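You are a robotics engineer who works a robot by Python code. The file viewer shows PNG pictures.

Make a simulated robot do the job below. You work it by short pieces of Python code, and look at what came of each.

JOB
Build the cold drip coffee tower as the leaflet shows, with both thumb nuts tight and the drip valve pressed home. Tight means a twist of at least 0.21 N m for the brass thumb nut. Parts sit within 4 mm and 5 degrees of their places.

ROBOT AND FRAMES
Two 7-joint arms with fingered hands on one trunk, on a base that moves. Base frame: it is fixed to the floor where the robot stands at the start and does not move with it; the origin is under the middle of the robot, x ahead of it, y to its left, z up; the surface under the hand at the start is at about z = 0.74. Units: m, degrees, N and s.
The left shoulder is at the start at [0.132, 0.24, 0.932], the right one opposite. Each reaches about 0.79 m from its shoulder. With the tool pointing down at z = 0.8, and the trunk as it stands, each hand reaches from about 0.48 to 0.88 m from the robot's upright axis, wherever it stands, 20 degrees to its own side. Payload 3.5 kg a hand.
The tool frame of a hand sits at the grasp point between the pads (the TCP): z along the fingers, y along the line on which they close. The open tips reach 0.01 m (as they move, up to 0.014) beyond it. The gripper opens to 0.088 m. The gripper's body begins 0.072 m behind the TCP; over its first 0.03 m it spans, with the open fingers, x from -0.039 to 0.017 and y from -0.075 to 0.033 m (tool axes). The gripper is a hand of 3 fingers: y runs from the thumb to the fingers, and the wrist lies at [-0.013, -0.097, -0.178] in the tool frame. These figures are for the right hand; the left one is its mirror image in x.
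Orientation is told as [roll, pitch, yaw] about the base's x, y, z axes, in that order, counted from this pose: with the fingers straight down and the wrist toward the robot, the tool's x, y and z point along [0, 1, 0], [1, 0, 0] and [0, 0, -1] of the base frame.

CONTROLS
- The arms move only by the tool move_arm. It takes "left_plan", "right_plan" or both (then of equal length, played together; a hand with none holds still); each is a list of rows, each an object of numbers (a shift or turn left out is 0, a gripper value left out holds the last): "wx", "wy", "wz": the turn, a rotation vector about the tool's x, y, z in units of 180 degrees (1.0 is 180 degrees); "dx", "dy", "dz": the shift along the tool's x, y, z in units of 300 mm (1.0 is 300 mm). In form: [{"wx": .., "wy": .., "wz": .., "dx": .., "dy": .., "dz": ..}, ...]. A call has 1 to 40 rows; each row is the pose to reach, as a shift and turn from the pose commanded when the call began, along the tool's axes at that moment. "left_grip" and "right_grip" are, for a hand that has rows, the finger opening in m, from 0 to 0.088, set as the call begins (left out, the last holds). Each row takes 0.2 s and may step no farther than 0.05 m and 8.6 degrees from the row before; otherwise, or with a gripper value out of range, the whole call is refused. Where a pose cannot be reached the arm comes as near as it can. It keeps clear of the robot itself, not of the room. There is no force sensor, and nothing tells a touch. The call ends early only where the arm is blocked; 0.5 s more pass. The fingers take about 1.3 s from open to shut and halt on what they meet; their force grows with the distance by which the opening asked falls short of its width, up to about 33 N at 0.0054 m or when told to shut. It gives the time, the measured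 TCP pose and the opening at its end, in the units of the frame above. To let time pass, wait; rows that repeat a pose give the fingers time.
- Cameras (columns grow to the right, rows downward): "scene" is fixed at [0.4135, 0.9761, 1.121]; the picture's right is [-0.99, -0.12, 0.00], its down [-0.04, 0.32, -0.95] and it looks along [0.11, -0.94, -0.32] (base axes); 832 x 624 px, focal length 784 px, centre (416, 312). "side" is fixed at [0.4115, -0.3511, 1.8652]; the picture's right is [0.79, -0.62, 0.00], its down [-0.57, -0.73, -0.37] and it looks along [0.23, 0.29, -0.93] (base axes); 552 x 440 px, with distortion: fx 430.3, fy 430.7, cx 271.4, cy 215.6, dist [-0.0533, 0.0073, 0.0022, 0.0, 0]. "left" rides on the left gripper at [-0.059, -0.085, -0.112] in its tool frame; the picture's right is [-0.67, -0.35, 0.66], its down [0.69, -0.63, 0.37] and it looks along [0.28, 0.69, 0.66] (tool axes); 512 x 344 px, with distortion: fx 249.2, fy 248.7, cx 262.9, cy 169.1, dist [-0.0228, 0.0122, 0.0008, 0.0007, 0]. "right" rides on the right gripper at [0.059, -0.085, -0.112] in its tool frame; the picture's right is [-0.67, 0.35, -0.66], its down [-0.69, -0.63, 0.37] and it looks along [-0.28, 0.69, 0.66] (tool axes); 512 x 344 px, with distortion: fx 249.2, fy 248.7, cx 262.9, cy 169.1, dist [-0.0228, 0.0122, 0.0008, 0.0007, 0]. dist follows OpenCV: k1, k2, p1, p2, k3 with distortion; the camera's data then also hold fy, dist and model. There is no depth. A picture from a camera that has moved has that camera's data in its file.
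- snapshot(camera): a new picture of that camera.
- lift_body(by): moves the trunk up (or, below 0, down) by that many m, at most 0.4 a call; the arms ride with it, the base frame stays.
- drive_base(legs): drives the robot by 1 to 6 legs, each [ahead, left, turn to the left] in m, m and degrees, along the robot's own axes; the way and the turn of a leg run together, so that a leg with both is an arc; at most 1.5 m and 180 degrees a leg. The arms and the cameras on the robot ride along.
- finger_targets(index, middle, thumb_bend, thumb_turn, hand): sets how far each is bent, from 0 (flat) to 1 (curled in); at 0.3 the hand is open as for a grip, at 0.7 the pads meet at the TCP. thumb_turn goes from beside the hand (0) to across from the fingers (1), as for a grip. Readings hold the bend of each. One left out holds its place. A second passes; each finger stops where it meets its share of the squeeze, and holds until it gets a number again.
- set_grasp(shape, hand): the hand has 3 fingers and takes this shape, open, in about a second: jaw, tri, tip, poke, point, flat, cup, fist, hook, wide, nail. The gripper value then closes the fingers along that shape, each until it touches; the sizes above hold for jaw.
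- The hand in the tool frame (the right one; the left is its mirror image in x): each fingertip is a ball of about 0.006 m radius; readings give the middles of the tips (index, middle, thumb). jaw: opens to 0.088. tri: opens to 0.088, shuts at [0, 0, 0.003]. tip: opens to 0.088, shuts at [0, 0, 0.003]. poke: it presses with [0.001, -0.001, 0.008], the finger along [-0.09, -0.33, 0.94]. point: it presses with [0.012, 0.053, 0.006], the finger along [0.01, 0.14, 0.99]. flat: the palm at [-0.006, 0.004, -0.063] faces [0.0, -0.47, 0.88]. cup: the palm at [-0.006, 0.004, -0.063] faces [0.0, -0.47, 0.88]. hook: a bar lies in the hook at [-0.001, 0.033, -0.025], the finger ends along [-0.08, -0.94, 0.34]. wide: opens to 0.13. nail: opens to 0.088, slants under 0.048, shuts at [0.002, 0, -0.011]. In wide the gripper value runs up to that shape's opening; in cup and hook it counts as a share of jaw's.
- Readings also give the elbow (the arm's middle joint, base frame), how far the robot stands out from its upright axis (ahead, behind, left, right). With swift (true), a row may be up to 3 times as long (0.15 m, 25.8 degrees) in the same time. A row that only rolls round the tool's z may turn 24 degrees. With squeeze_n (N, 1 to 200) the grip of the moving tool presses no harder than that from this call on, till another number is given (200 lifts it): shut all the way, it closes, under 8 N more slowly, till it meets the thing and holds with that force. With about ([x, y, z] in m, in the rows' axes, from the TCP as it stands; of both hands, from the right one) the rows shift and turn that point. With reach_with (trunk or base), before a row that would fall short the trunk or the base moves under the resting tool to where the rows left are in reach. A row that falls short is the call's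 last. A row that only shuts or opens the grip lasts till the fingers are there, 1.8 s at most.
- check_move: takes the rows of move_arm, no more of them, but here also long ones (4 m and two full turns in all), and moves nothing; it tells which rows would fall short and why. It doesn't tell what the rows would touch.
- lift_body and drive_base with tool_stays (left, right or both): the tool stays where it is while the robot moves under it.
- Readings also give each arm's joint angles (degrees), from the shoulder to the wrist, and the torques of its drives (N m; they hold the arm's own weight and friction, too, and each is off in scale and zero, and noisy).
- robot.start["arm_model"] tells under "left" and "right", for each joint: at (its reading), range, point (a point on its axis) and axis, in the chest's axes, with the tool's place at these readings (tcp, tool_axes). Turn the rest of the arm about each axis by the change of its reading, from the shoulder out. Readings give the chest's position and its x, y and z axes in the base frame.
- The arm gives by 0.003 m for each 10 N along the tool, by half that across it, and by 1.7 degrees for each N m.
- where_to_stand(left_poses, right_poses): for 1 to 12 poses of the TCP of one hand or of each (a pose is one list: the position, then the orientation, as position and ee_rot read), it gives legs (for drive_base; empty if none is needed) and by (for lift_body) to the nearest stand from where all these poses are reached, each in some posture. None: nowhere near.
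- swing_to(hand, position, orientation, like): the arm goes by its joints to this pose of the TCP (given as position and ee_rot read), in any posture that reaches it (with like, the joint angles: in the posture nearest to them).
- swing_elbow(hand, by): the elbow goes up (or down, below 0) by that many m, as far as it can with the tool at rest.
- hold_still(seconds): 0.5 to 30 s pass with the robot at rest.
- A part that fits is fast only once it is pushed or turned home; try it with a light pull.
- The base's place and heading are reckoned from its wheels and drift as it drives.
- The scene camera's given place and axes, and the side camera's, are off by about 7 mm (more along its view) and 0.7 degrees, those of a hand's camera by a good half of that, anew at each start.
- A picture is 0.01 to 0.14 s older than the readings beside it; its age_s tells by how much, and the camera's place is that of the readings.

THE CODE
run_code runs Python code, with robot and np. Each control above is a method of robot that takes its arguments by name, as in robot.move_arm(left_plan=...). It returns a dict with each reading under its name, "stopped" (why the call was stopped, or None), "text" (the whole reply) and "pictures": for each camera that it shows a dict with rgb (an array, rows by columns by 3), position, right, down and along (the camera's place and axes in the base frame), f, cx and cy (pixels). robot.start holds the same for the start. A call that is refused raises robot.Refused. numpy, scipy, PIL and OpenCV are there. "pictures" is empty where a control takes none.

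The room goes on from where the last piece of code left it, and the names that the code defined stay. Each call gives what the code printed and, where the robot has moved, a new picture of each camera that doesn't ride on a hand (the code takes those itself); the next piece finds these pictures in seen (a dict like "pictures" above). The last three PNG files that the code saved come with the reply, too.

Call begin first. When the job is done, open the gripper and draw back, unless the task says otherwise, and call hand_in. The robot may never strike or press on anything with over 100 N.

Request:
begin()

```text
The code runs in /workdir/runs/start0.
t: 0.0
left_position: [0.4281, 0.3543, 0.9687]
left_ee_rot: [0.0, 0.1, 0.0]
left_finger_gap: 0.0879
left_shape: jaw
left_bend: [0.3, 0.3, 0.3, 0.97]
left_fingertips: [[-0.0048, 0.0481, 0.0023], [0.009, 0.0498, 0.0032], [-0.0002, -0.0494, 0.0007]]
left_joint angles: [0.8, 96.2, 71.0, 126.1, 138.4, -118.8, 82.6]
left_joint torques: [2.44, 8.16, 3.72, -1.87, -0.19, 0.12, -0.02]
left_elbow: [0.1663, 0.5382, 0.9824]
right_position: [0.518, -0.0661, 1.0784]
right_ee_rot: [0.0, 0.2, 0.0]
right_finger_gap: 0.0874
right_shape: jaw
right_bend: [0.3, 0.3, 0.3, 0.97]
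right_fingertips: [[0.0051, 0.049, 0.0023], [-0.0089, 0.0503, 0.0031], [0.0001, -0.0505, 0.0007]]
right_joint angles: [160.9, 61.4, -86.1, 99.9, -114.5, 111.9, -144.5]
right_joint torques: [9.6, 1.25, 4.13, -3.21, -0.31, -0.2, 0.07]
right_elbow: [0.3311, -0.3451, 1.1773]
trunk travel left (down, up): [-0.05, 0.405]
robot x, y, heading: [-0.0024, -0.0062, -0.2]
stands out: [0.582, 0.247, 0.604, 0.402]
chest position: [0.0986, 0.0017, 0.9481]
chest axes: [[0.9082, -0.0005, -0.4185], [0.0, 1.0, -0.0011], [0.4185, 0.001, 0.9082]]
at 0 s; pictures: scene, side
```

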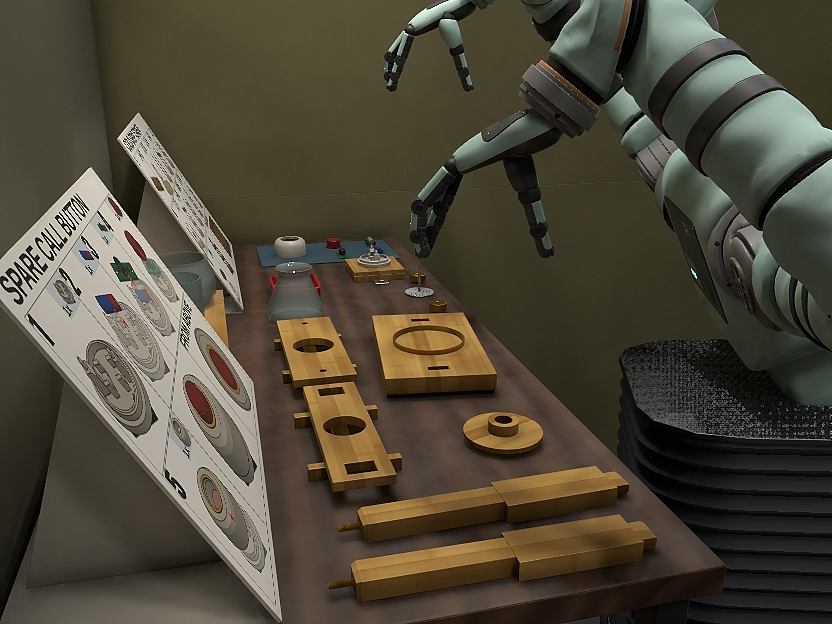

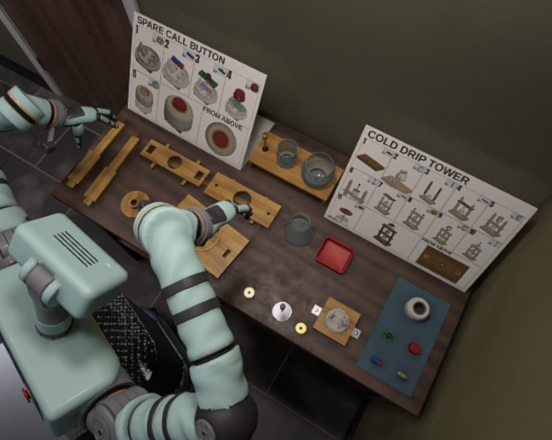

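```python
import os, time, json
from PIL import Image
print(os.getcwd())
print(robot.start.keys())
print(robot.start['arm_model'])
for c in ['left','right']:
    r = robot.snapshot(camera=c)
    p = r['pictures'][c]
    print({k:v for k,v in p.items() if k!='rgb'})
    Image.fromarray(p['rgb']).resize((1024,688),Image.LANCZOS).save(f'{c}.png')
for c in ['scene','side']:
    print({k:v for k,v in robot.start['pictures'][c].items() if k!='rgb'})
im=Image.fromarray(robot.start['pictures']['side']['rgb']); im.resize((1656,1320),Image.LANCZOS).save('side.png')
```

```text
/workdir/runs/start0
dict_keys(['stopped', 'text', 't', 'left_position', 'left_ee_rot', 'left_finger_gap', 'left_shape', 'left_bend', 'left_fingertips', 'left_joint angles', 'left_joint torques', 'left_elbow', 'right_position', 'right_ee_rot', 'right_finger_gap', 'right_shape', 'right_bend', 'right_fingertips', 'right_joint angles', 'right_joint torques', 'right_elbow', 'trunk travel left (down, up)', 'robot x, y, heading', 'stands out', 'chest position', 'chest axes', 'pictures', 'arm_model'])
{'left': {'at': [0.82, 96.22, 71.02, 126.08, 138.44, -118.84, 82.58], 'range': [[-66.0, 170.0], [-23.0, 147.0], [-147.0, 147.0], [2.0, 144.0], [-164.0, 164.0], [-164.0, 164.0], [-172.0, 172.0]], 'point': [[0.0355, 0.172, 0.0001], [0.0358, 0.2394, 0.0002], [0.0359, 0.3292, 0.01], [0.0452, 0.5357, 0.0604], [0.0732, 0.4958, 0.1431], [0.1213, 0.3656, 0.2791], [0.1698, 0.3656, 0.2532]], 'axis': [[0.0017, -0.955, -0.2965], [0.9998, -0.0038, 0.018], [-0.0018, -0.994, -0.1094], [0.9514, 0.032, -0.3062], [-0.2477, 0.67, -0.6998], [-0.8453, -0.1117, -0.5224], [-0.8824, -0.0012, 0.4706]], 'slides': [False, False, False, False, False, False, False], 'tcp': [0.2841, 0.3532, 0.1587], 'tool_axes': [[-0.0007, 1.0, 0.0012], [0.9068,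 0.0001, 0.4215], [0.4215, 0.0014, -0.9068]]}, 'right': {'at': [160.95, 61.42, -86.09, 99.93, -114.5, 111.89, -144.45], 'range': [[-66.0, 170.0], [-23.0, 147.0], [-147.0, 147.0], [2.0, 144.0], [-164.0, 164.0], [-164.0, 164.0], [-172.0, 172.0]], 'point': [[0.0357, -0.174, -0.0003], [0.042, -0.23, 0.0367], [0.0629, -0.2722, 0.1138], [0.1161, -0.3451, 0.3065], [0.1342, -0.267, 0.3592], [0.1572, -0.0822, 0.4148], [0.2058, -0.0822, 0.3889]], 'axis': [[-0.0008, -0.9556, 0.2946], [0.9466, -0.0957, -0.3078], [0.2304, -0.4671, 0.8537], [-0.9598, 0.0356, 0.2785], [0.1183, 0.9508, 0.2863], [0.2033, 0.7053, -0.6792], [0.882, 0.0012, -0.4712]], 'slides': [False, False, False, False, False, False, False], 'tcp': [0.3199, -0.0693, 0.2943], 'tool_axes': [[-0.0009, 1.0, 0.0008], [0.9072, 0.0005, 0.4208], [0.4208, 0.0011, -0.9072]]}}
{'position': array([0.3434, 0.2967, 1.0804]), 'right': array([-0.3486, -0.6708, -0.6547]), 'down': array([-0.6294,  0.6851, -0.3669]), 'along': array([ 0.6945,  0.2842, -0.661 ]), 'f': 249.2, 'cx': 262.9, 'cy': 169.1, 'fy': 248.7, 'dist': array([-0.0228,  0.0122,  0.0008,  0.0007,  0.    ]), 'model': 'radial', 'age_s': 0.038}
{'position': array([ 0.4323, -0.008 ,  1.1894]), 'right': array([ 0.3492, -0.6686,  0.6566]), 'down': array([-0.6303, -0.6861, -0.3634]), 'along': array([ 0.6934, -0.2868, -0.661 ]), 'f': 249.2, 'cx': 262.9, 'cy': 169.1, 'fy': 248.7, 'dist': array([-0.0228,  0.0122,  0.0008,  0.0007,  0.    ]), 'model': 'radial', 'age_s': 0.034}
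{'position': array([0.4135, 0.9761, 1.121 ]), 'right': array([-0.9929, -0.1191,  0.    ]), 'down': array([-0.0385,  0.321 , -0.9463]), 'along': array([ 0.1127, -0.9396, -0.3233]), 'f': 783.9, 'cx': 416.0, 'cy': 312.0, 'age_s': 0.03}
{'position': array([ 0.4115, -0.3511,  1.8652]), 'right': array([ 0.7874, -0.6165,  0.    ]), 'down': array([-0.5724, -0.7311, -0.3713]), 'along': array([ 0.2289,  0.2924, -0.9285]), 'f': 430.3, 'cx': 271.4, 'cy': 215.6, 'fy': 430.7, 'dist': array([-0.0533,  0.0073,  0.0022,  0.    ,  0.    ]), 'model': 'radial', 'age_s': 0.045}
at 0 s; pictures: left.png, right.png, side.png
```

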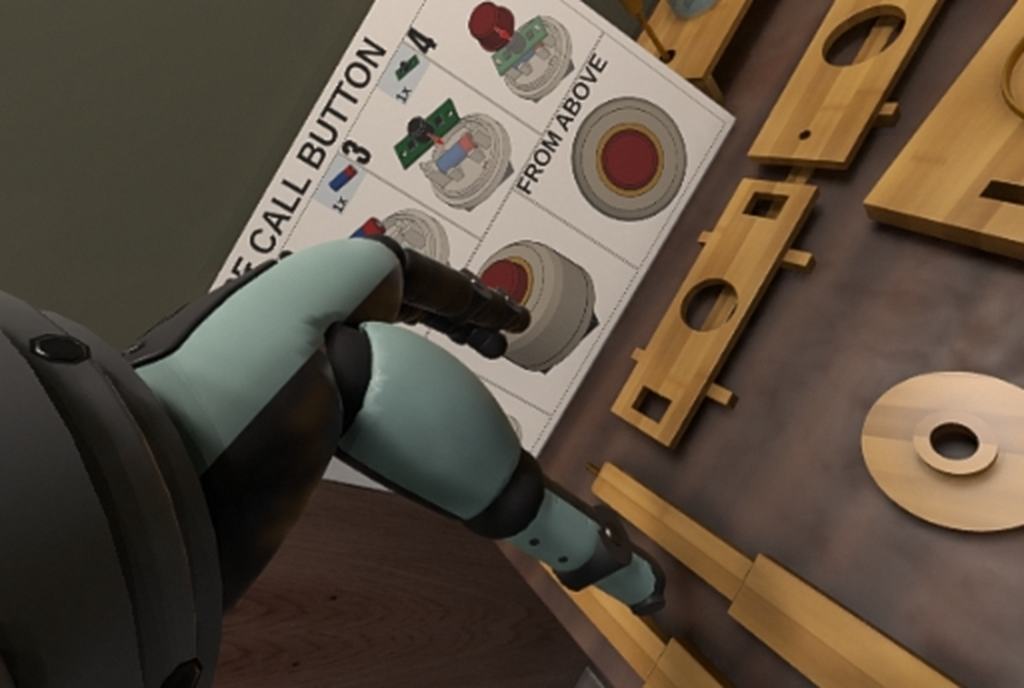

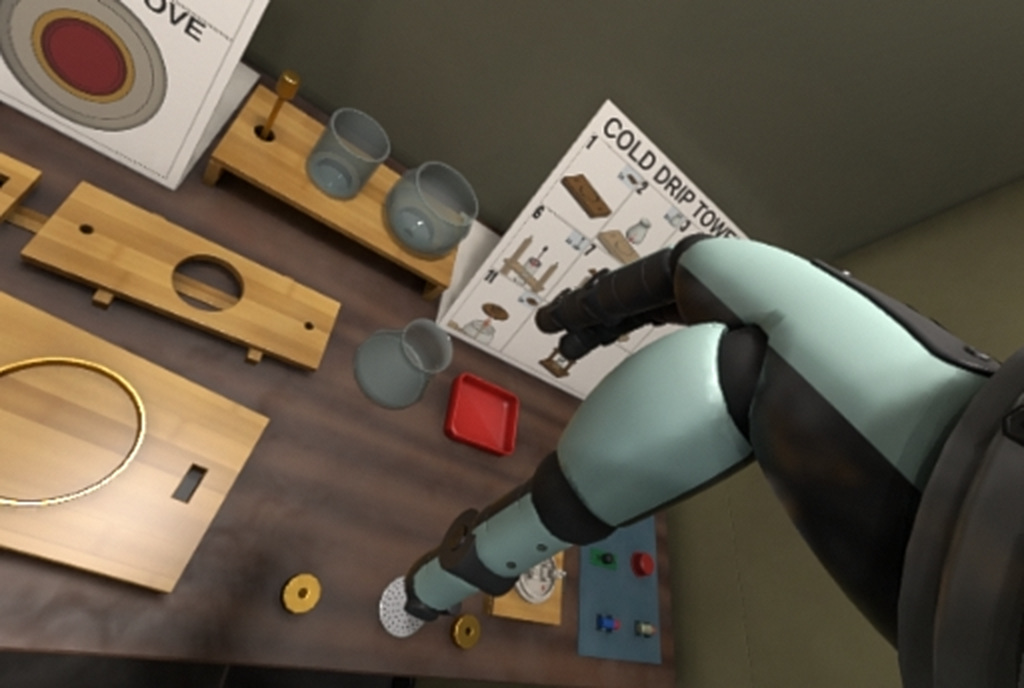

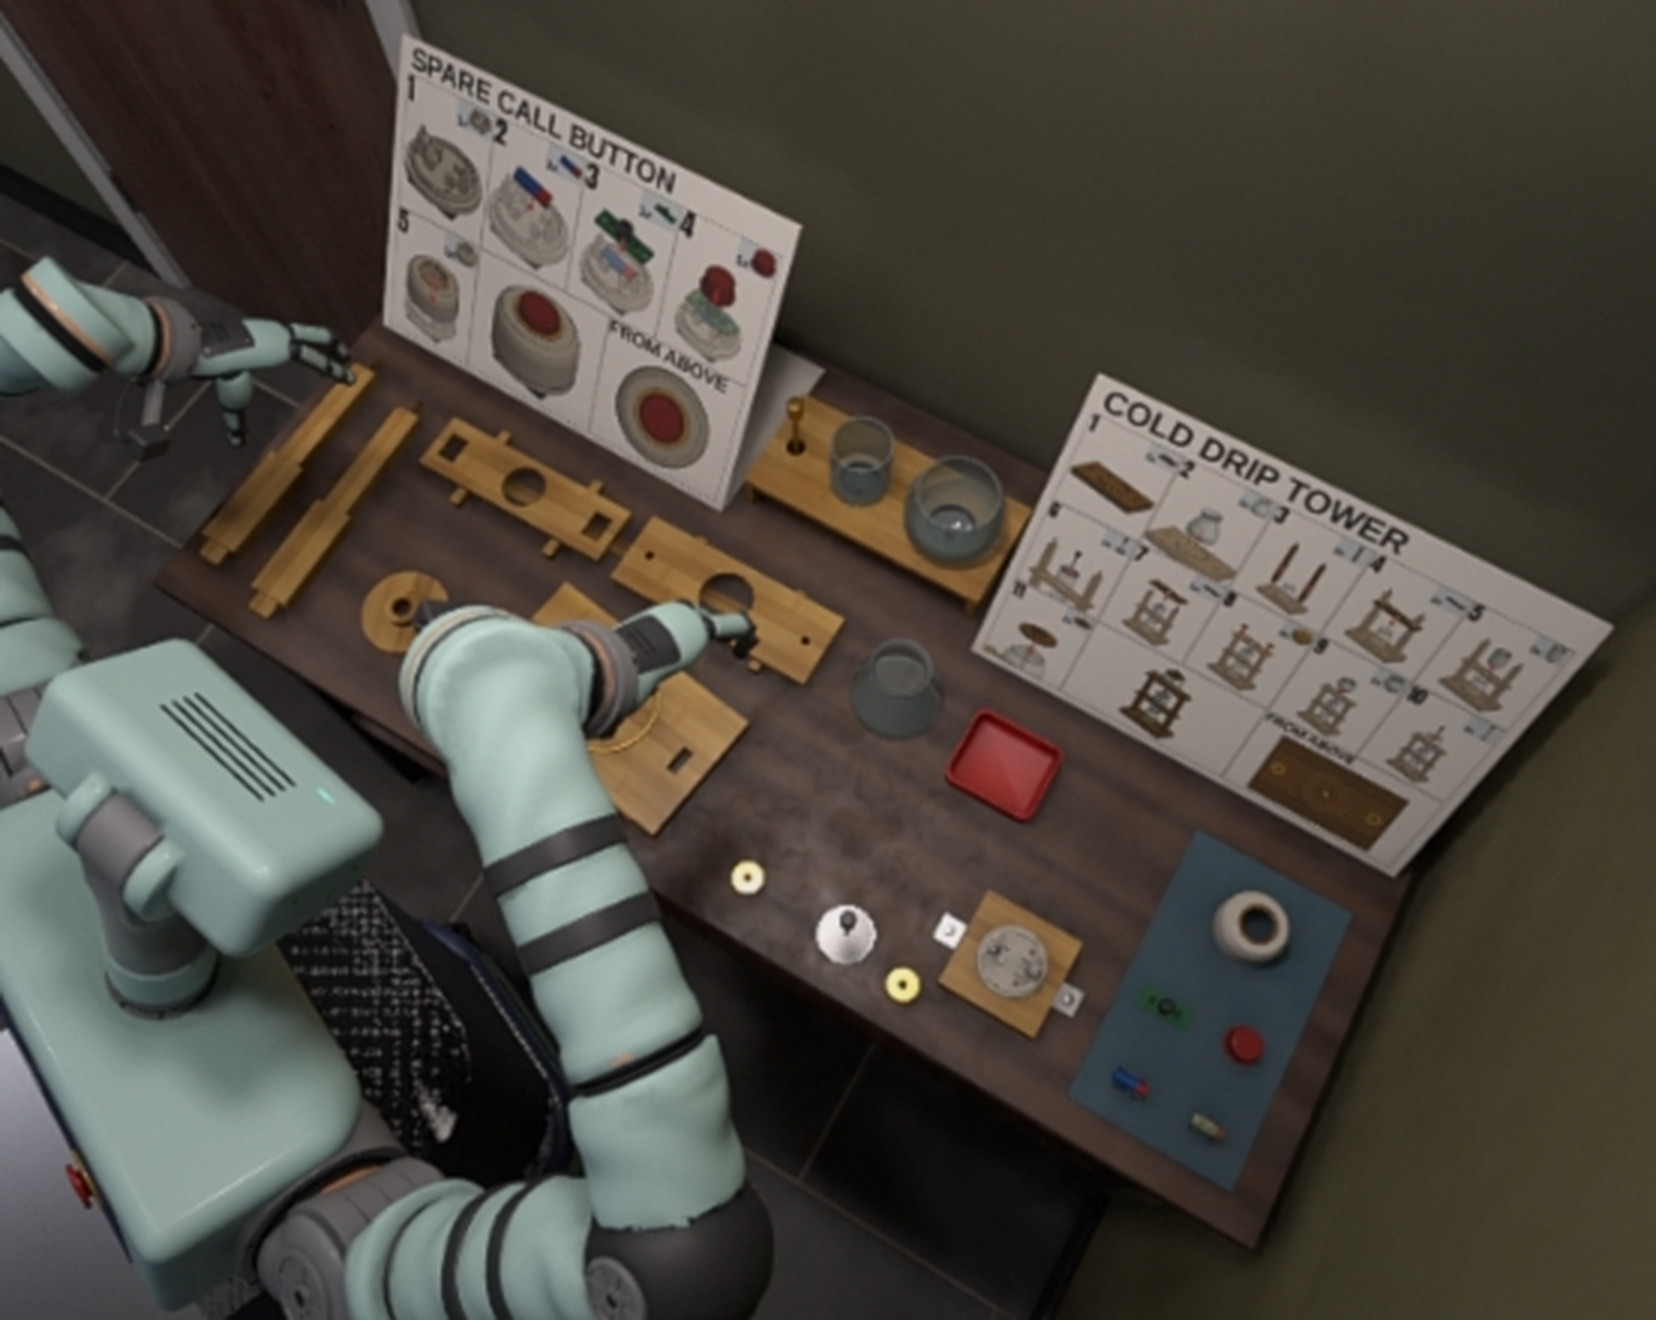

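```python
lib = r'''
import numpy as np, cv2, time
from PIL import Image, ImageDraw
from scipy.spatial.transform import Rotation as Rot, Slerp
np.set_printoptions(precision=4, suppress=True, linewidth=160)
R0 = np.array([[0,1,0],[1,0,0],[0,0,-1.]]).T
def rpy2R(rpy): return Rot.from_euler('xyz', rpy, degrees=True).as_matrix() @ R0
def R2rpy(R): return Rot.from_matrix(R @ R0.T).as_euler('xyz', degrees=True)
def rotax(ax,deg):
    ax=np.array(ax,float); return Rot.from_rotvec(ax/np.linalg.norm(ax)*np.radians(deg)).as_matrix()
def Rx(d): return rotax([1,0,0],d)
def Ry(d): return rotax([0,1,0],d)
def Rz(d): return rotax([0,0,1],d)
def unit(v): v=np.array(v,float); return v/np.linalg.norm(v)
def camK(p):
    K=np.array([[p['f'],0,p['cx']],[0,p.get('fy',p['f']),p['cy']],[0,0,1.]])
    d=np.array(p.get('dist',np.zeros(5)),float)
    return K,d
def camR(p):
    M=np.array([p['right'],p['down'],p['along']],float).T
    U,S,Vt=np.linalg.svd(M); return U@Vt
def proj(p,X):
    X=np.atleast_2d(np.array(X,float)); K,d=camK(p)
    Xc=(X-np.array(p['position']))@camR(p)
    uv,_=cv2.projectPoints(Xc.reshape(-1,1,3),np.zeros(3),np.zeros(3),K,d)
    return uv.reshape(-1,2)
def ray(p,uv):
    K,d=camK(p)
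    n=cv2.undistortPointsIter(np.array(uv,float).reshape(-1,1,2),K,d,None,None,(3,50,1e-9)).reshape(-1,2)
    v=np.c_[n,np.ones(len(n))]@camR(p).T
    v/=np.linalg.norm(v,axis=1,keepdims=True)
    return v if np.ndim(uv)>1 else v[0]
def onz(p,uv,z):
    v=ray(p,uv); o=np.array(p['position'])
    if v.ndim==1: return o+v*(z-o[2])/v[2]
    return o+v*((z-o[2])/v[:,2])[:,None]
def onplane(p,uv,P,n):
    v=np.atleast_2d(ray(p,uv)); o=np.array(p['position'])
    t=((np.array(P)-o)@n)/(v@n); X=o+v*t[:,None]
    return X if np.ndim(uv)>1 else X[0]
def tri(*obs):
    A=np.zeros((3,3)); b=np.zeros(3)
    for p,uv in obs:
        v=ray(p,uv); M=np.eye(3)-np.outer(v,v); A+=M; b+=M@np.array(p['position'])
    X=np.linalg.solve(A,b)
    return X,[float(np.round(np.linalg.norm(proj(p,X)[0]-uv),1)) for p,uv in obs]
def crop(p,box,scale,name,grid=0,pts=None,gain=1.0):
    rgb=p['rgb'] if isinstance(p,dict) else p
    if gain!=1.0: rgb=np.clip(255*(rgb/255.)**(1/gain),0,255).astype(np.uint8)
    if box is None: box=(0,0,rgb.shape[1],rgb.shape[0])
    x0,y0,x1,y1=[int(b) for b in box]
    im=Image.fromarray(rgb).crop((x0,y0,x1,y1)).resize((int((x1-x0)*scale),int((y1-y0)*scale)),Image.BICUBIC)
    d=ImageDraw.Draw(im)
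    if grid:
        for x in range((x0//grid+1)*grid,x1,grid):
            X=(x-x0+.5)*scale; d.line([X,0,X,8],fill=(0,255,255)); d.text((X+2,8),str(x),fill=(0,255,255))
        for y in range((y0//grid+1)*grid,y1,grid):
            Y=(y-y0+.5)*scale; d.line([0,Y,8,Y],fill=(0,255,255)); d.text((10,Y-4),str(y),fill=(0,255,255))
        for x in range((x0//grid+1)*grid,x1,grid):
            for y in range((y0//grid+1)*grid,y1,grid):
                X=(x-x0+.5)*scale;Y=(y-y0+.5)*scale; d.ellipse([X-1,Y-1,X+1,Y+1],fill=(0,255,255))
    if pts is not None:
        for u,v in pts:
            X=(u-x0+.5)*scale;Y=(v-y0+.5)*scale; d.ellipse([X-1.5,Y-1.5,X+1.5,Y+1.5],fill=(255,0,255))
    if name: im.save(name)
    return im
'''
open('lib.py','w').write(lib); exec(lib)
sc=robot.start['pictures']['scene']; sd=robot.start['pictures']['side']
# leaflet corners
print(tri((sc,(138,113)),(sd,(1612/3,627/3))))
print(tri((sc,(117,139)),(sd,(1100/3,374/3))))
print(tri((sc,(242,311)),(sd,(972/3,651/3))))
print(tri((sc,(232,245)),(sd,(1398/3,875/3))))
print('table corner',tri((sc,(724,567)),(sd,(157/3,582/3))))
print('base corner',tri((sc,(464,313)),(sd,(655/3,830/3))),tri((sc,(372,316)),(sd,(748/3,720/3))))
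for n,uv in dict(nut1=(748,878),nut2=(903,985),filt=(846,935),caraf=(897,700),lid=(405,610),tray=(1003,765)).items():
    print(n,onz(sd,np.array(uv)/3,0.745))
```

```text
(array([ 1.0969, -0.4304,  1.0025]), [1.0, 0.8])
(array([ 0.9418, -0.0376,  1.0026]), [2.8, 1.5])
(array([ 0.8023, -0.0921,  0.7442]), [0.5, 0.3])
(array([ 0.9588, -0.4866,  0.744 ]), [0.9, 0.6])
table corner (array([0.2341, 0.447 , 0.7433]), [7.6, 2.0])
base corner (array([ 0.469 , -0.0548,  0.7675]), [0.7, 0.4]) (array([ 0.593 , -0.0245,  0.7683]), [0.9, 0.5])
nut1 [ 0.5083 -0.1337  0.745 ]
nut2 [ 0.5568 -0.2877  0.745 ]
filt [ 0.545  -0.2249  0.745 ]
caraf [ 0.7152 -0.0867  0.745 ]
lid [0.4047 0.2713 0.745 ]
tray [ 0.7511 -0.1938  0.745 ]
at 0 s; pictures: none, as the robot has not moved
```

```python
lib2 = r'''
S={'r':robot.start}
def upd(r):
    S['r']=r
    if r.get('stopped'): print('STOPPED:',r['stopped'])
    return r
def pose(h):
    r=S['r']; return np.array(r[h+'_position'],float), rpy2R(r[h+'_ee_rot'])
def tips(h):
    p,R=pose(h); return p+np.array(S['r'][h+'_fingertips'])@R.T
def st(h=None):
    r=S['r']
    for k in ([h] if h else ['left','right']):
        print(k,'p',r[k+'_position'],'rpy',r[k+'_ee_rot'],'gap',r[k+'_finger_gap'],r[k+'_shape'],'bend',r[k+'_bend'],'\n   q',r[k+'_joint angles'],'tq',r[k+'_joint torques'],'elb',r[k+'_elbow'])
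    print('   t',r['t'],'base',r['robot x, y, heading'],'chest',r['chest position'])
def row(p0,Ra,p,R):
    d=Ra.T@(np.array(p)-p0)/0.3; w=Rot.from_matrix(Ra.T@R).as_rotvec()/np.pi
    return dict(dx=float(d[0]),dy=float(d[1]),dz=float(d[2]),wx=float(w[0]),wy=float(w[1]),wz=float(w[2]))
def interp(p0,Ra,p1,Rb,step=0.03,astep=7.0,n=None):
    rv=Rot.from_matrix(Ra.T@Rb).as_rotvec(); a=np.degrees(np.linalg.norm(rv))
    if n is None: n=max(1,int(np.ceil(np.linalg.norm(p1-p0)/step-1e-6)),int(np.ceil(a/astep-1e-6)))
    return [(p0+(p1-p0)*i/n, Ra@Rot.from_rotvec(rv*i/n).as_matrix()) for i in range(1,n+1)]
def play(h,poses,start=None,grip=None,**kw):
    p0,Ra=start if start is not None else pose(h)
    r=None
    while poses:
        ch,poses=poses[:40],poses[40:]
        a={h+'_plan':[row(p0,Ra,p,R) for p,R in ch]}
        if grip is not None: a[h+'_grip']=float(grip)
        r=upd(robot.move_arm(**a,**kw)); grip=None
        p0,Ra=ch[-1]
        if r.get('stopped'): break
    return r
def go(h,p=None,R=None,step=0.03,astep=7.0,grip=None,via=(),**kw):
    p0,Ra=pose(h); P=[]; a,A=p0,Ra
    for q,Q in list(via)+[(p,R)]:
        q=a if q is None else np.array(q,float); Q=A if Q is None else Q
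        P+=interp(a,A,q,Q,step,astep); a,A=q,Q
    r=play(h,P,grip=grip,**kw)
    pm,Rm=pose(h)
    e=np.linalg.norm(pm-a); ea=np.degrees(Rot.from_matrix(Rm.T@A).magnitude())
    if e>0.003 or ea>1.5: print('  off by',(pm-a)*1000,'mm',round(ea,1),'deg')
    return r
def rel(h,d=(0,0,0),dR=None,step=0.01,astep=6.0,grip=None,**kw):
    p0,Ra=pose(h); Rb=Ra if dR is None else dR@Ra
    return play(h,interp(p0,Ra,p0+np.array(d,float),Rb,step,astep),grip=grip,**kw)
def grip(h,g,n=1,**kw):
    return upd(robot.move_arm(**{h+'_plan':[{'dx':0.0}]*n,h+'_grip':float(g)},**kw))
def chk(h,wps):
    p0,Ra=pose(h)
    r=robot.check_move(**{h+'_plan':[row(p0,Ra,np.array(p,float),R) for p,R in wps]})
    return r['text']
def snap(c):
    r=robot.snapshot(camera=c)
    if 'left_position' in r: S['r']=r
    return r['pictures'][c]
def swing(h,p,R,like=None):
    a=dict(hand=h,position=[float(x) for x in p],orientation=[float(x) for x in R2rpy(R)])
    if like is not None: a['like']=[float(x) for x in like]
    return upd(robot.swing_to(**a))
def _o(M):
    U,_,Vt=np.linalg.svd(M); return U@Vt
CAMP={'right':np.array([0.059,-0.085,-0.112]),'left':np.array([-0.059,-0.085,-0.112])}
CAMR={}
'''
open('lib2.py','w').write(lib2); exec(lib2)
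for h in ['left','right']:
    p=snap(h); P,R=pose(h)
    CAMR[h]=R.T@camR(p); print(h,R.T@(p['position']-P),'\n',CAMR[h].T)
print(robot.snapshot(camera='left').keys())
def campose(h,cpos,target,up=(0,0,1),roll=0,uv=None):
    a=unit(np.array(target)-cpos); r=unit(np.cross(a,up)); d=np.cross(a,r)
    C=np.c_[r,d,a]@Rz(roll)
    if uv is not None:
        v=unit([(uv[0]-262.9)/249.2,(uv[1]-169.1)/248.7,1]); ax=np.cross(v,[0,0,1])
        C=C@rotax(ax,np.degrees(np.arccos(v[2])))
    R=C@CAMR[h].T
    return np.array(cpos)-R@CAMP[h],R
L0=np.array([0.9418,-0.0376,1.0026]); Lr=np.array([1.0969,-0.4304,1.0025])-L0; Ld=np.array([0.8023,-0.0921,0.7442])-L0
Ln=unit(np.cross(Ld,Lr)); print(Ln)
tgt=L0+0.5*Lr+0.5*Ld
for roll in [-60,-30,0,30,60]:
    p,R=campose('right',tgt+0.3*Ln,tgt,roll=roll,uv=(180,130))
    print(roll,p,R2rpy(R),(p-tgt)@Ln,chk('right',[(p,R)]))
```

```text
left [-0.0576 -0.0849 -0.1116] 
 [[-0.6708 -0.3474  0.6553]
 [ 0.6851 -0.6287  0.3679]
 [ 0.2842  0.6957  0.6598]]
right [ 0.0581 -0.0861 -0.1107] 
 [[-0.6686  0.3469 -0.6577]
 [-0.6861 -0.629   0.3656]
 [-0.2869  0.6957  0.6586]]
dict_keys(['stopped', 'text', 'taken', 'pictures'])
[-0.8047 -0.3179  0.5015]
-60 [ 0.8479 -0.3702  0.9642] [-15.1135 -19.2318  32.299 ] 0.16204565057078293 right hand would fall short: row 1 (row 1: joint 7 at its end (1 is at the shoulder); short by 0.201 m and 16.0 degrees; the last pose is in reach with the trunk moved by -0.05 m; with reach_with the robot looks for a place from which the rows are in reach)
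right fingertips at the last pose, as now bent (base frame): [[0.885, -0.343, 0.979], [0.892, -0.355, 0.982], [0.807, -0.397, 0.948]]
-30 [ 0.8312 -0.3736  0.9352] [ 12.2608 -18.5773   7.9704] 0.16204565057078293 right hand would fall short: row 1 (row 1: joint 7 at its end (1 is at the shoulder); short by 0.122 m and 7.0 degrees; another posture of the arm reaches the last pose; with reach_with the robot looks for a place from which the rows are in reach)
right fingertips at the last pose, as now bent (base frame): [[0.876, -0.364, 0.951], [0.88, -0.377, 0.948], [0.784, -0.382, 0.92]]
0 [ 0.8112 -0.3607  0.9115] [ 36.5094  -7.8608 -12.9844] 0.16204565057078296 right hand would fall short: row 1 (row 1: joint 7 at its end (1 is at the shoulder); short by 0.014 m and 1.0 degrees; another posture of the arm reaches the last pose; with reach_with the robot looks for a place from which the rows are in reach)
right fingertips at the last pose, as now bent (base frame): [[0.859, -0.368, 0.921], [0.858, -0.379, 0.912], [0.762, -0.351, 0.905]]
30 [ 0.7934 -0.3349  0.8992] [ 55.6576   9.6332 -27.9873] 0.16204565057078296 every row is in reach
right fingertips at the last pose, as now bent (base frame): [[0.838, -0.356, 0.895], [0.834, -0.361, 0.883], [0.749, -0.313, 0.908]]
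60 [ 0.7825 -0.3032  0.9019] [ 71.6403  30.8141 -37.6398] 0.16204565057078302 every row is in reach
right fingertips at the last pose, as now bent (base frame): [[0.819, -0.329, 0.882], [0.812, -0.328, 0.869], [0.748, -0.278, 0.928]]
at 0 s; pictures: scene, side
```

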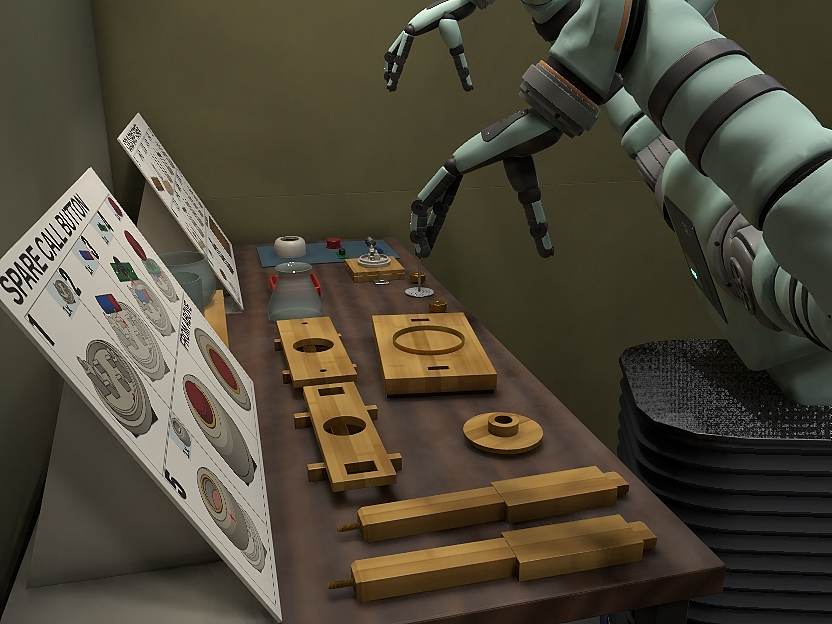

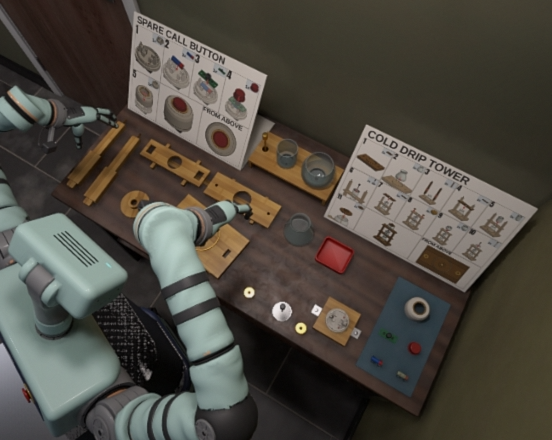

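```python
p,R=campose('right',tgt+0.3*Ln,tgt,roll=30,uv=(180,130))
go('right',p,R,via=[(p+np.array([-0.06,0,0.12]),R)]); st('right')
pc=snap('right')
def rect(pc,O,U,V,W,H,name=None,u0=0,u1=1,v0=0,v1=1):
    uu,vv=np.meshgrid(np.linspace(u0,u1,W),np.linspace(v0,v1,H))
    X=O+uu[...,None]*U+vv[...,None]*V
    uv=proj(pc,X.reshape(-1,3)).reshape(H,W,2).astype(np.float32)
    out=cv2.remap(pc['rgb'],uv[...,0],uv[...,1],cv2.INTER_CUBIC)
    if name: Image.fromarray(out).save(name)
    return out
crop(pc,None,2,'a.png')
rect(pc,L0,Lr,Ld,1400,1000,'b.png');
```

```text
right p [0.7912, -0.3352, 0.9004] rpy [55.8, 9.7, -28.0] gap 0.0875 jaw bend [0.3, 0.3, 0.3, 0.97] 
   q [100.1, 77.3, -65.6, 64.1, -81.2, 47.1, -136.6] tq [12.91, 6.02, 5.69, -0.1, 0.09, -0.32, 0.01] elb [0.3551, -0.4579, 0.9797]
   t 4.6 base [-0.0024, -0.0062, -0.2] chest [0.099, 0.0003, 0.9473]
at 5 s; pictures: scene, side, a.png, b.png
```

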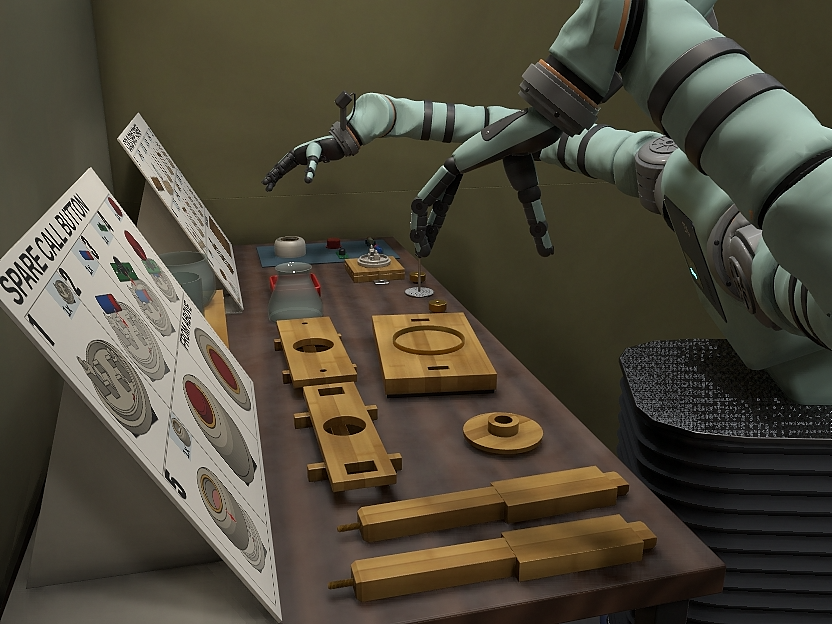

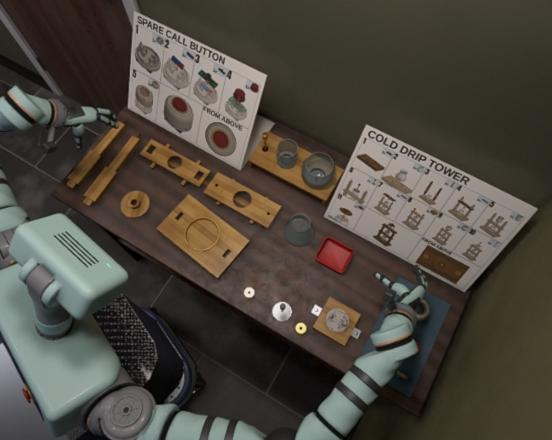

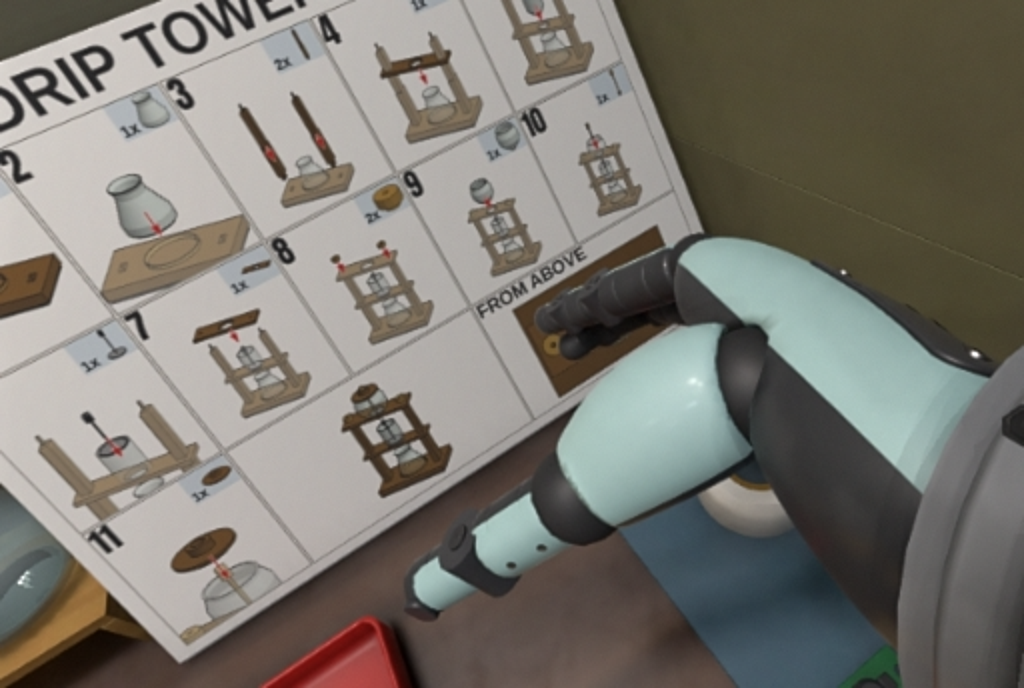

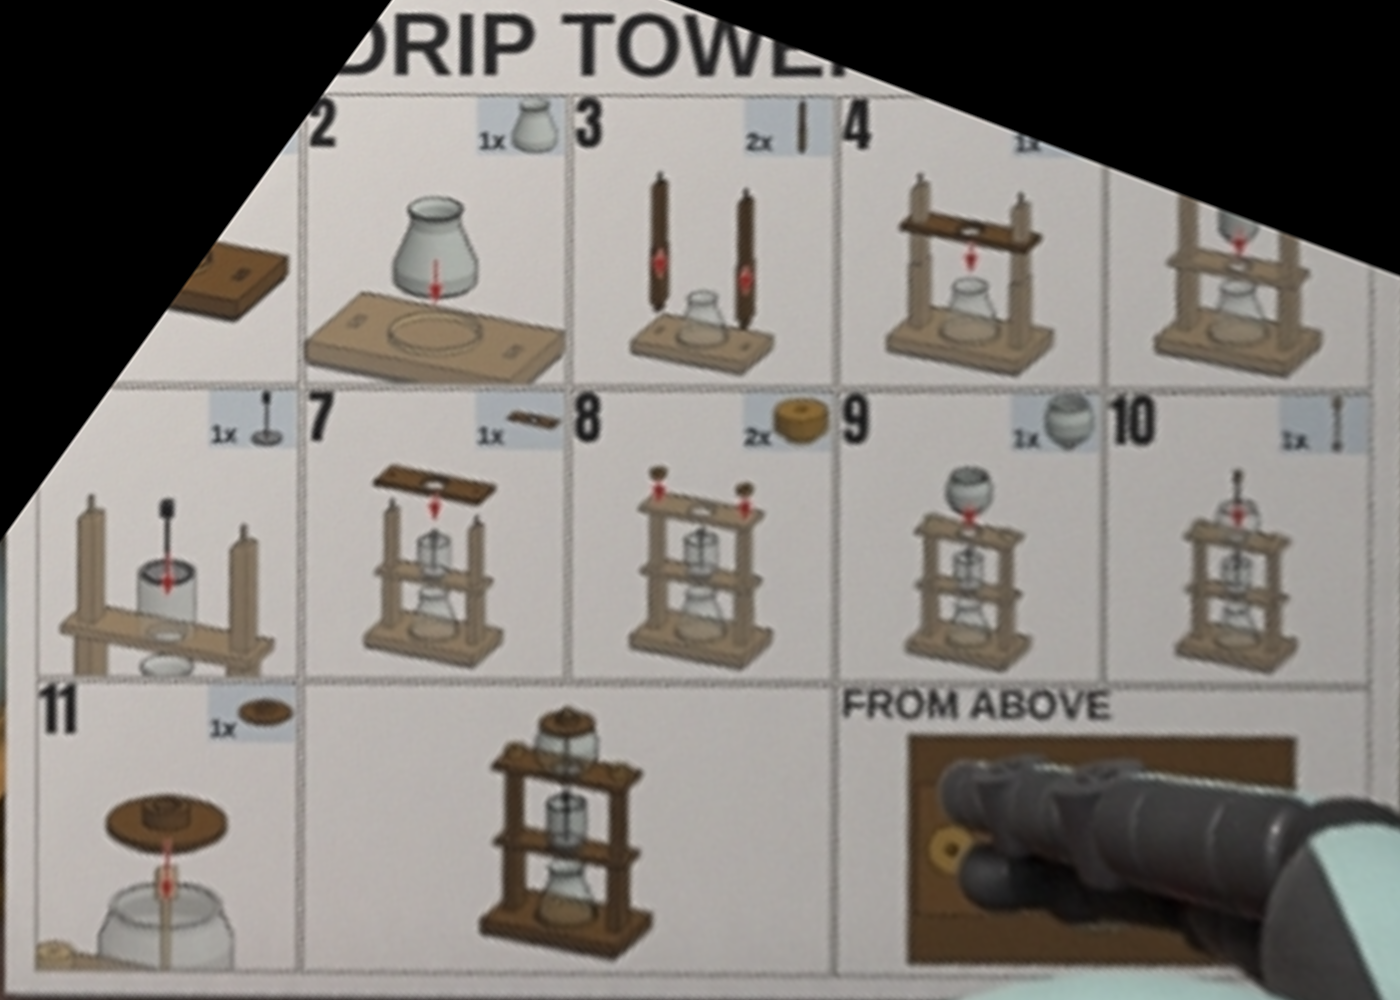

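```python
outs=[]
for (u,v) in [(0.25,0.35),(0.68,0.35)]:
    t=L0+u*Lr+v*Ld
    p,R=campose('right',t+0.21*Ln,t,roll=30,uv=(170,130))
    print((p-t)@Ln, chk('right',[(p,R)]))
```

```text
0.07355795971615452 every row is in reach
right fingertips at the last pose, as now bent (base frame): [[0.893, -0.227, 0.887], [0.889, -0.233, 0.875], [0.806, -0.181, 0.899]]
0.07355795971615452 right hand would fall short: row 1 (row 1: the arm is stretched; short by 0.069 m and 1.0 degrees; no clear posture reaches the last pose from here; it does with the base 0.2 m ahead and 0.0 to the left; with reach_with the robot looks for a place from which the rows are in reach)
right fingertips at the last pose, as now bent (base frame): [[0.96, -0.395, 0.887], [0.956, -0.401, 0.875], [0.873, -0.35, 0.9]]
at 5 s; pictures: scene, side
```

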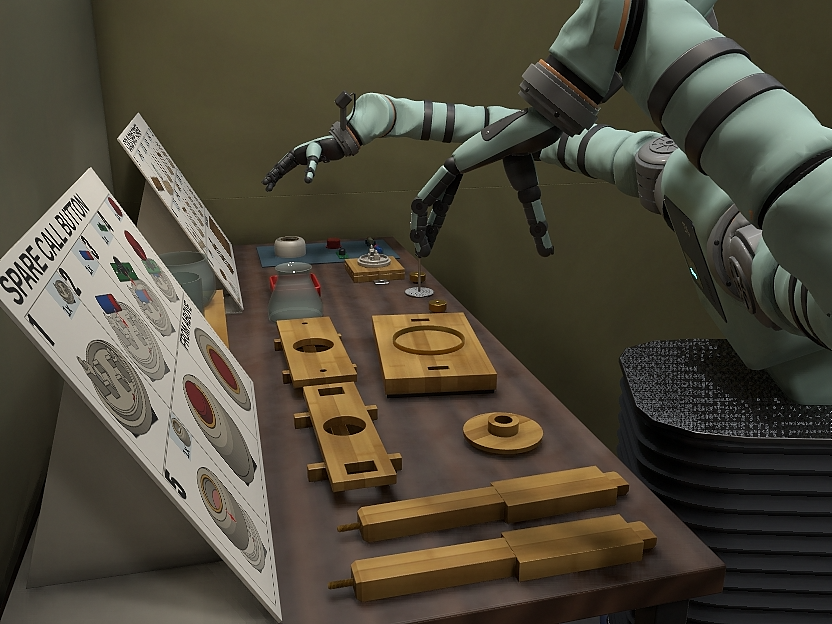

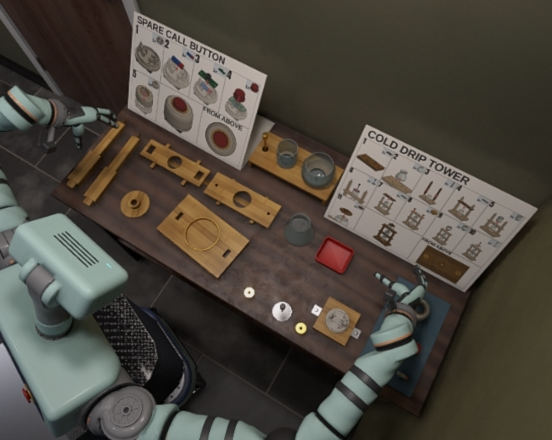

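```python
t=L0+0.25*Lr+0.35*Ld
p,R=campose('right',t+0.22*Ln,t,roll=30,uv=(170,130))
go('right',p,R); pa=snap('right')
rect(pa,L0,Lr,Ld,1400,1000,'a.png',0,0.62,0.05,0.7);
t=L0+0.68*Lr+0.35*Ld
p,R=campose('right',t+0.235*Ln+np.array([-0.02,0.06,0]),t,roll=30,uv=(200,130))
print((p-t)@Ln, chk('right',[(p,R)]))
```

```text
0.0949547733219159 every row is in reach
right fingertips at the last pose, as now bent (base frame): [[0.922, -0.364, 0.905], [0.917, -0.368, 0.892], [0.847, -0.301, 0.917]]
at 6 s; pictures: scene, side, a.png
```

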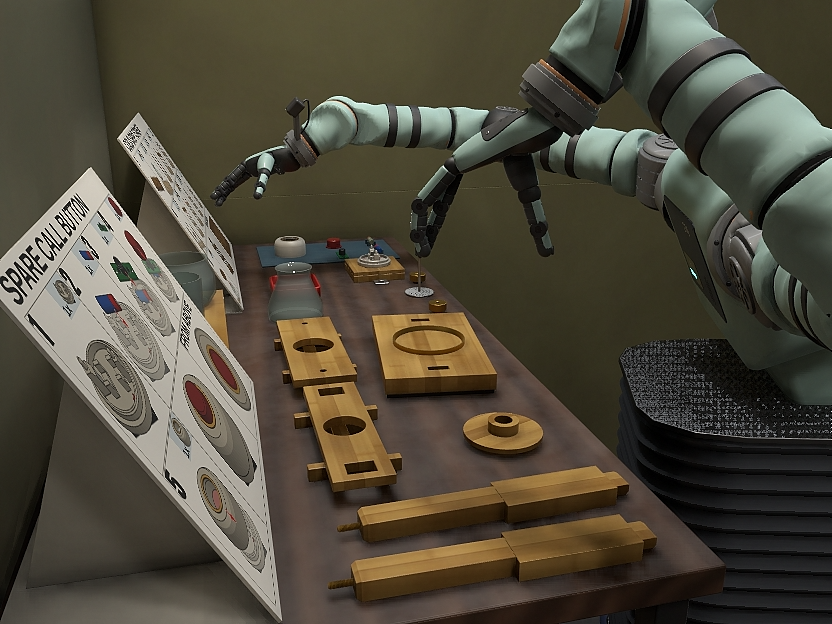

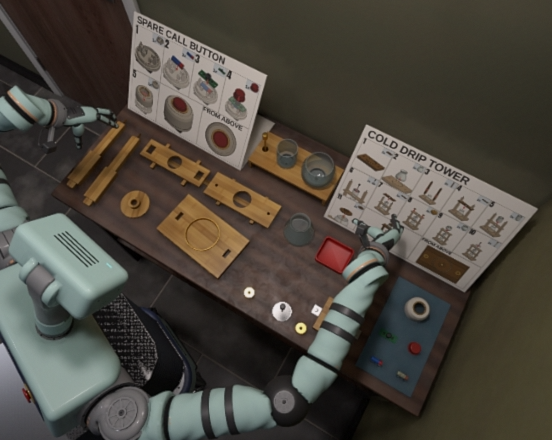

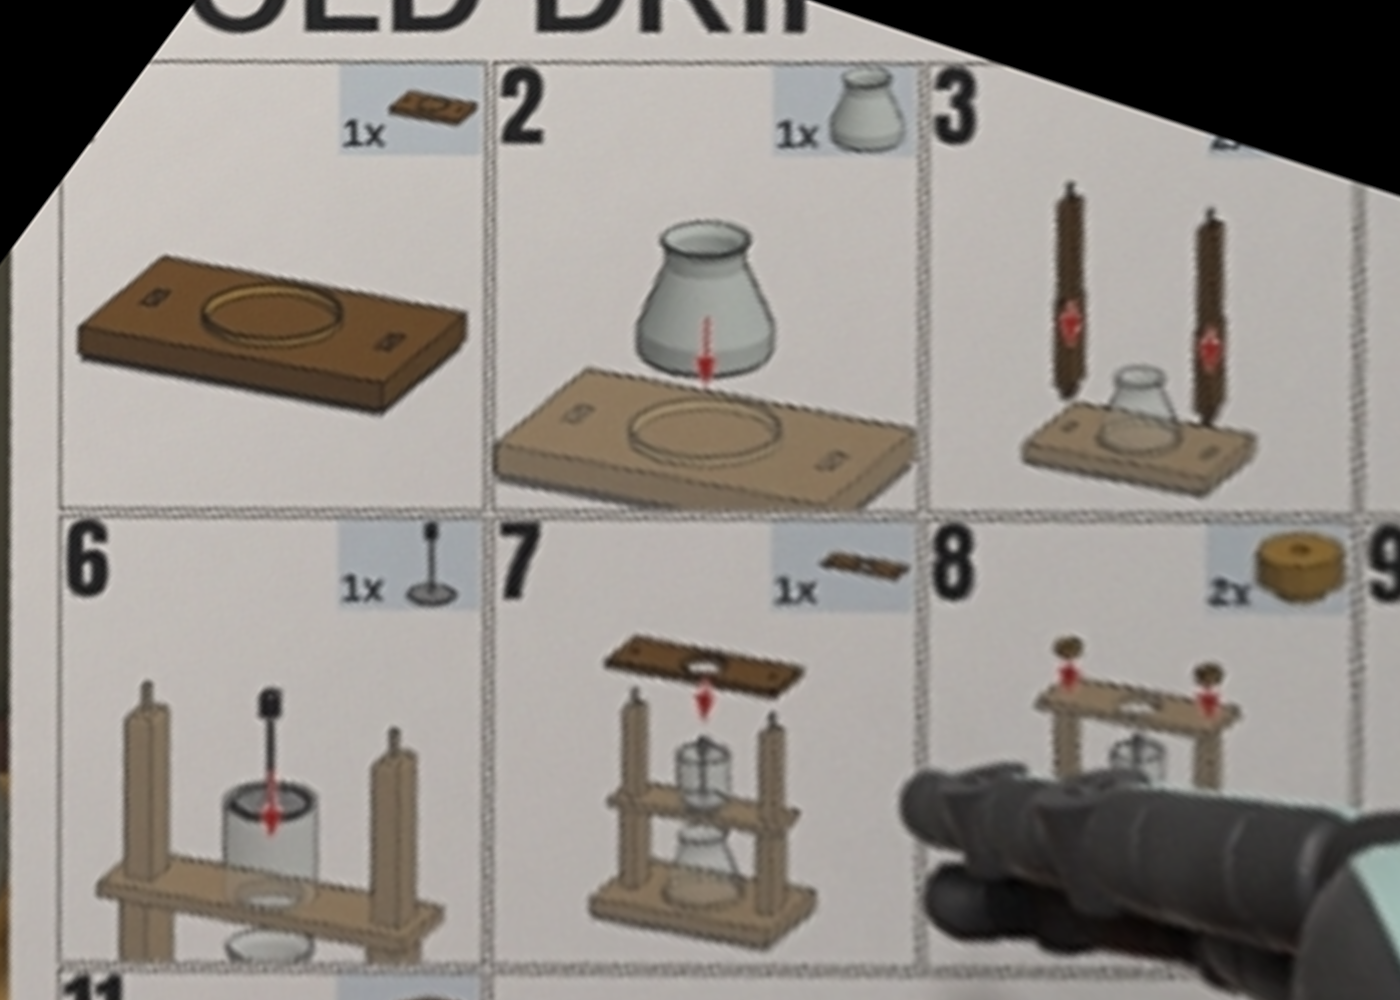

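```python
go('right',p,R); pb=snap('right')
rect(pb,L0,Lr,Ld,1400,1000,'a.png',0.38,1.0,0.05,0.7);
t=L0+0.55*Lr+0.72*Ld
p,R=campose('right',t+0.24*Ln+np.array([0,0,0.03]),t,roll=30,uv=(150,150))
print(p,(p-t)@Ln, chk('right',[(p,R)]))
```

```text
[ 0.8135 -0.37    0.837 ] 0.12586394222436179 every row is in reach
right fingertips at the last pose, as now bent (base frame): [[0.855, -0.394, 0.831], [0.85, -0.401, 0.82], [0.772, -0.342, 0.842]]
at 8 s; pictures: scene, side, a.png
```

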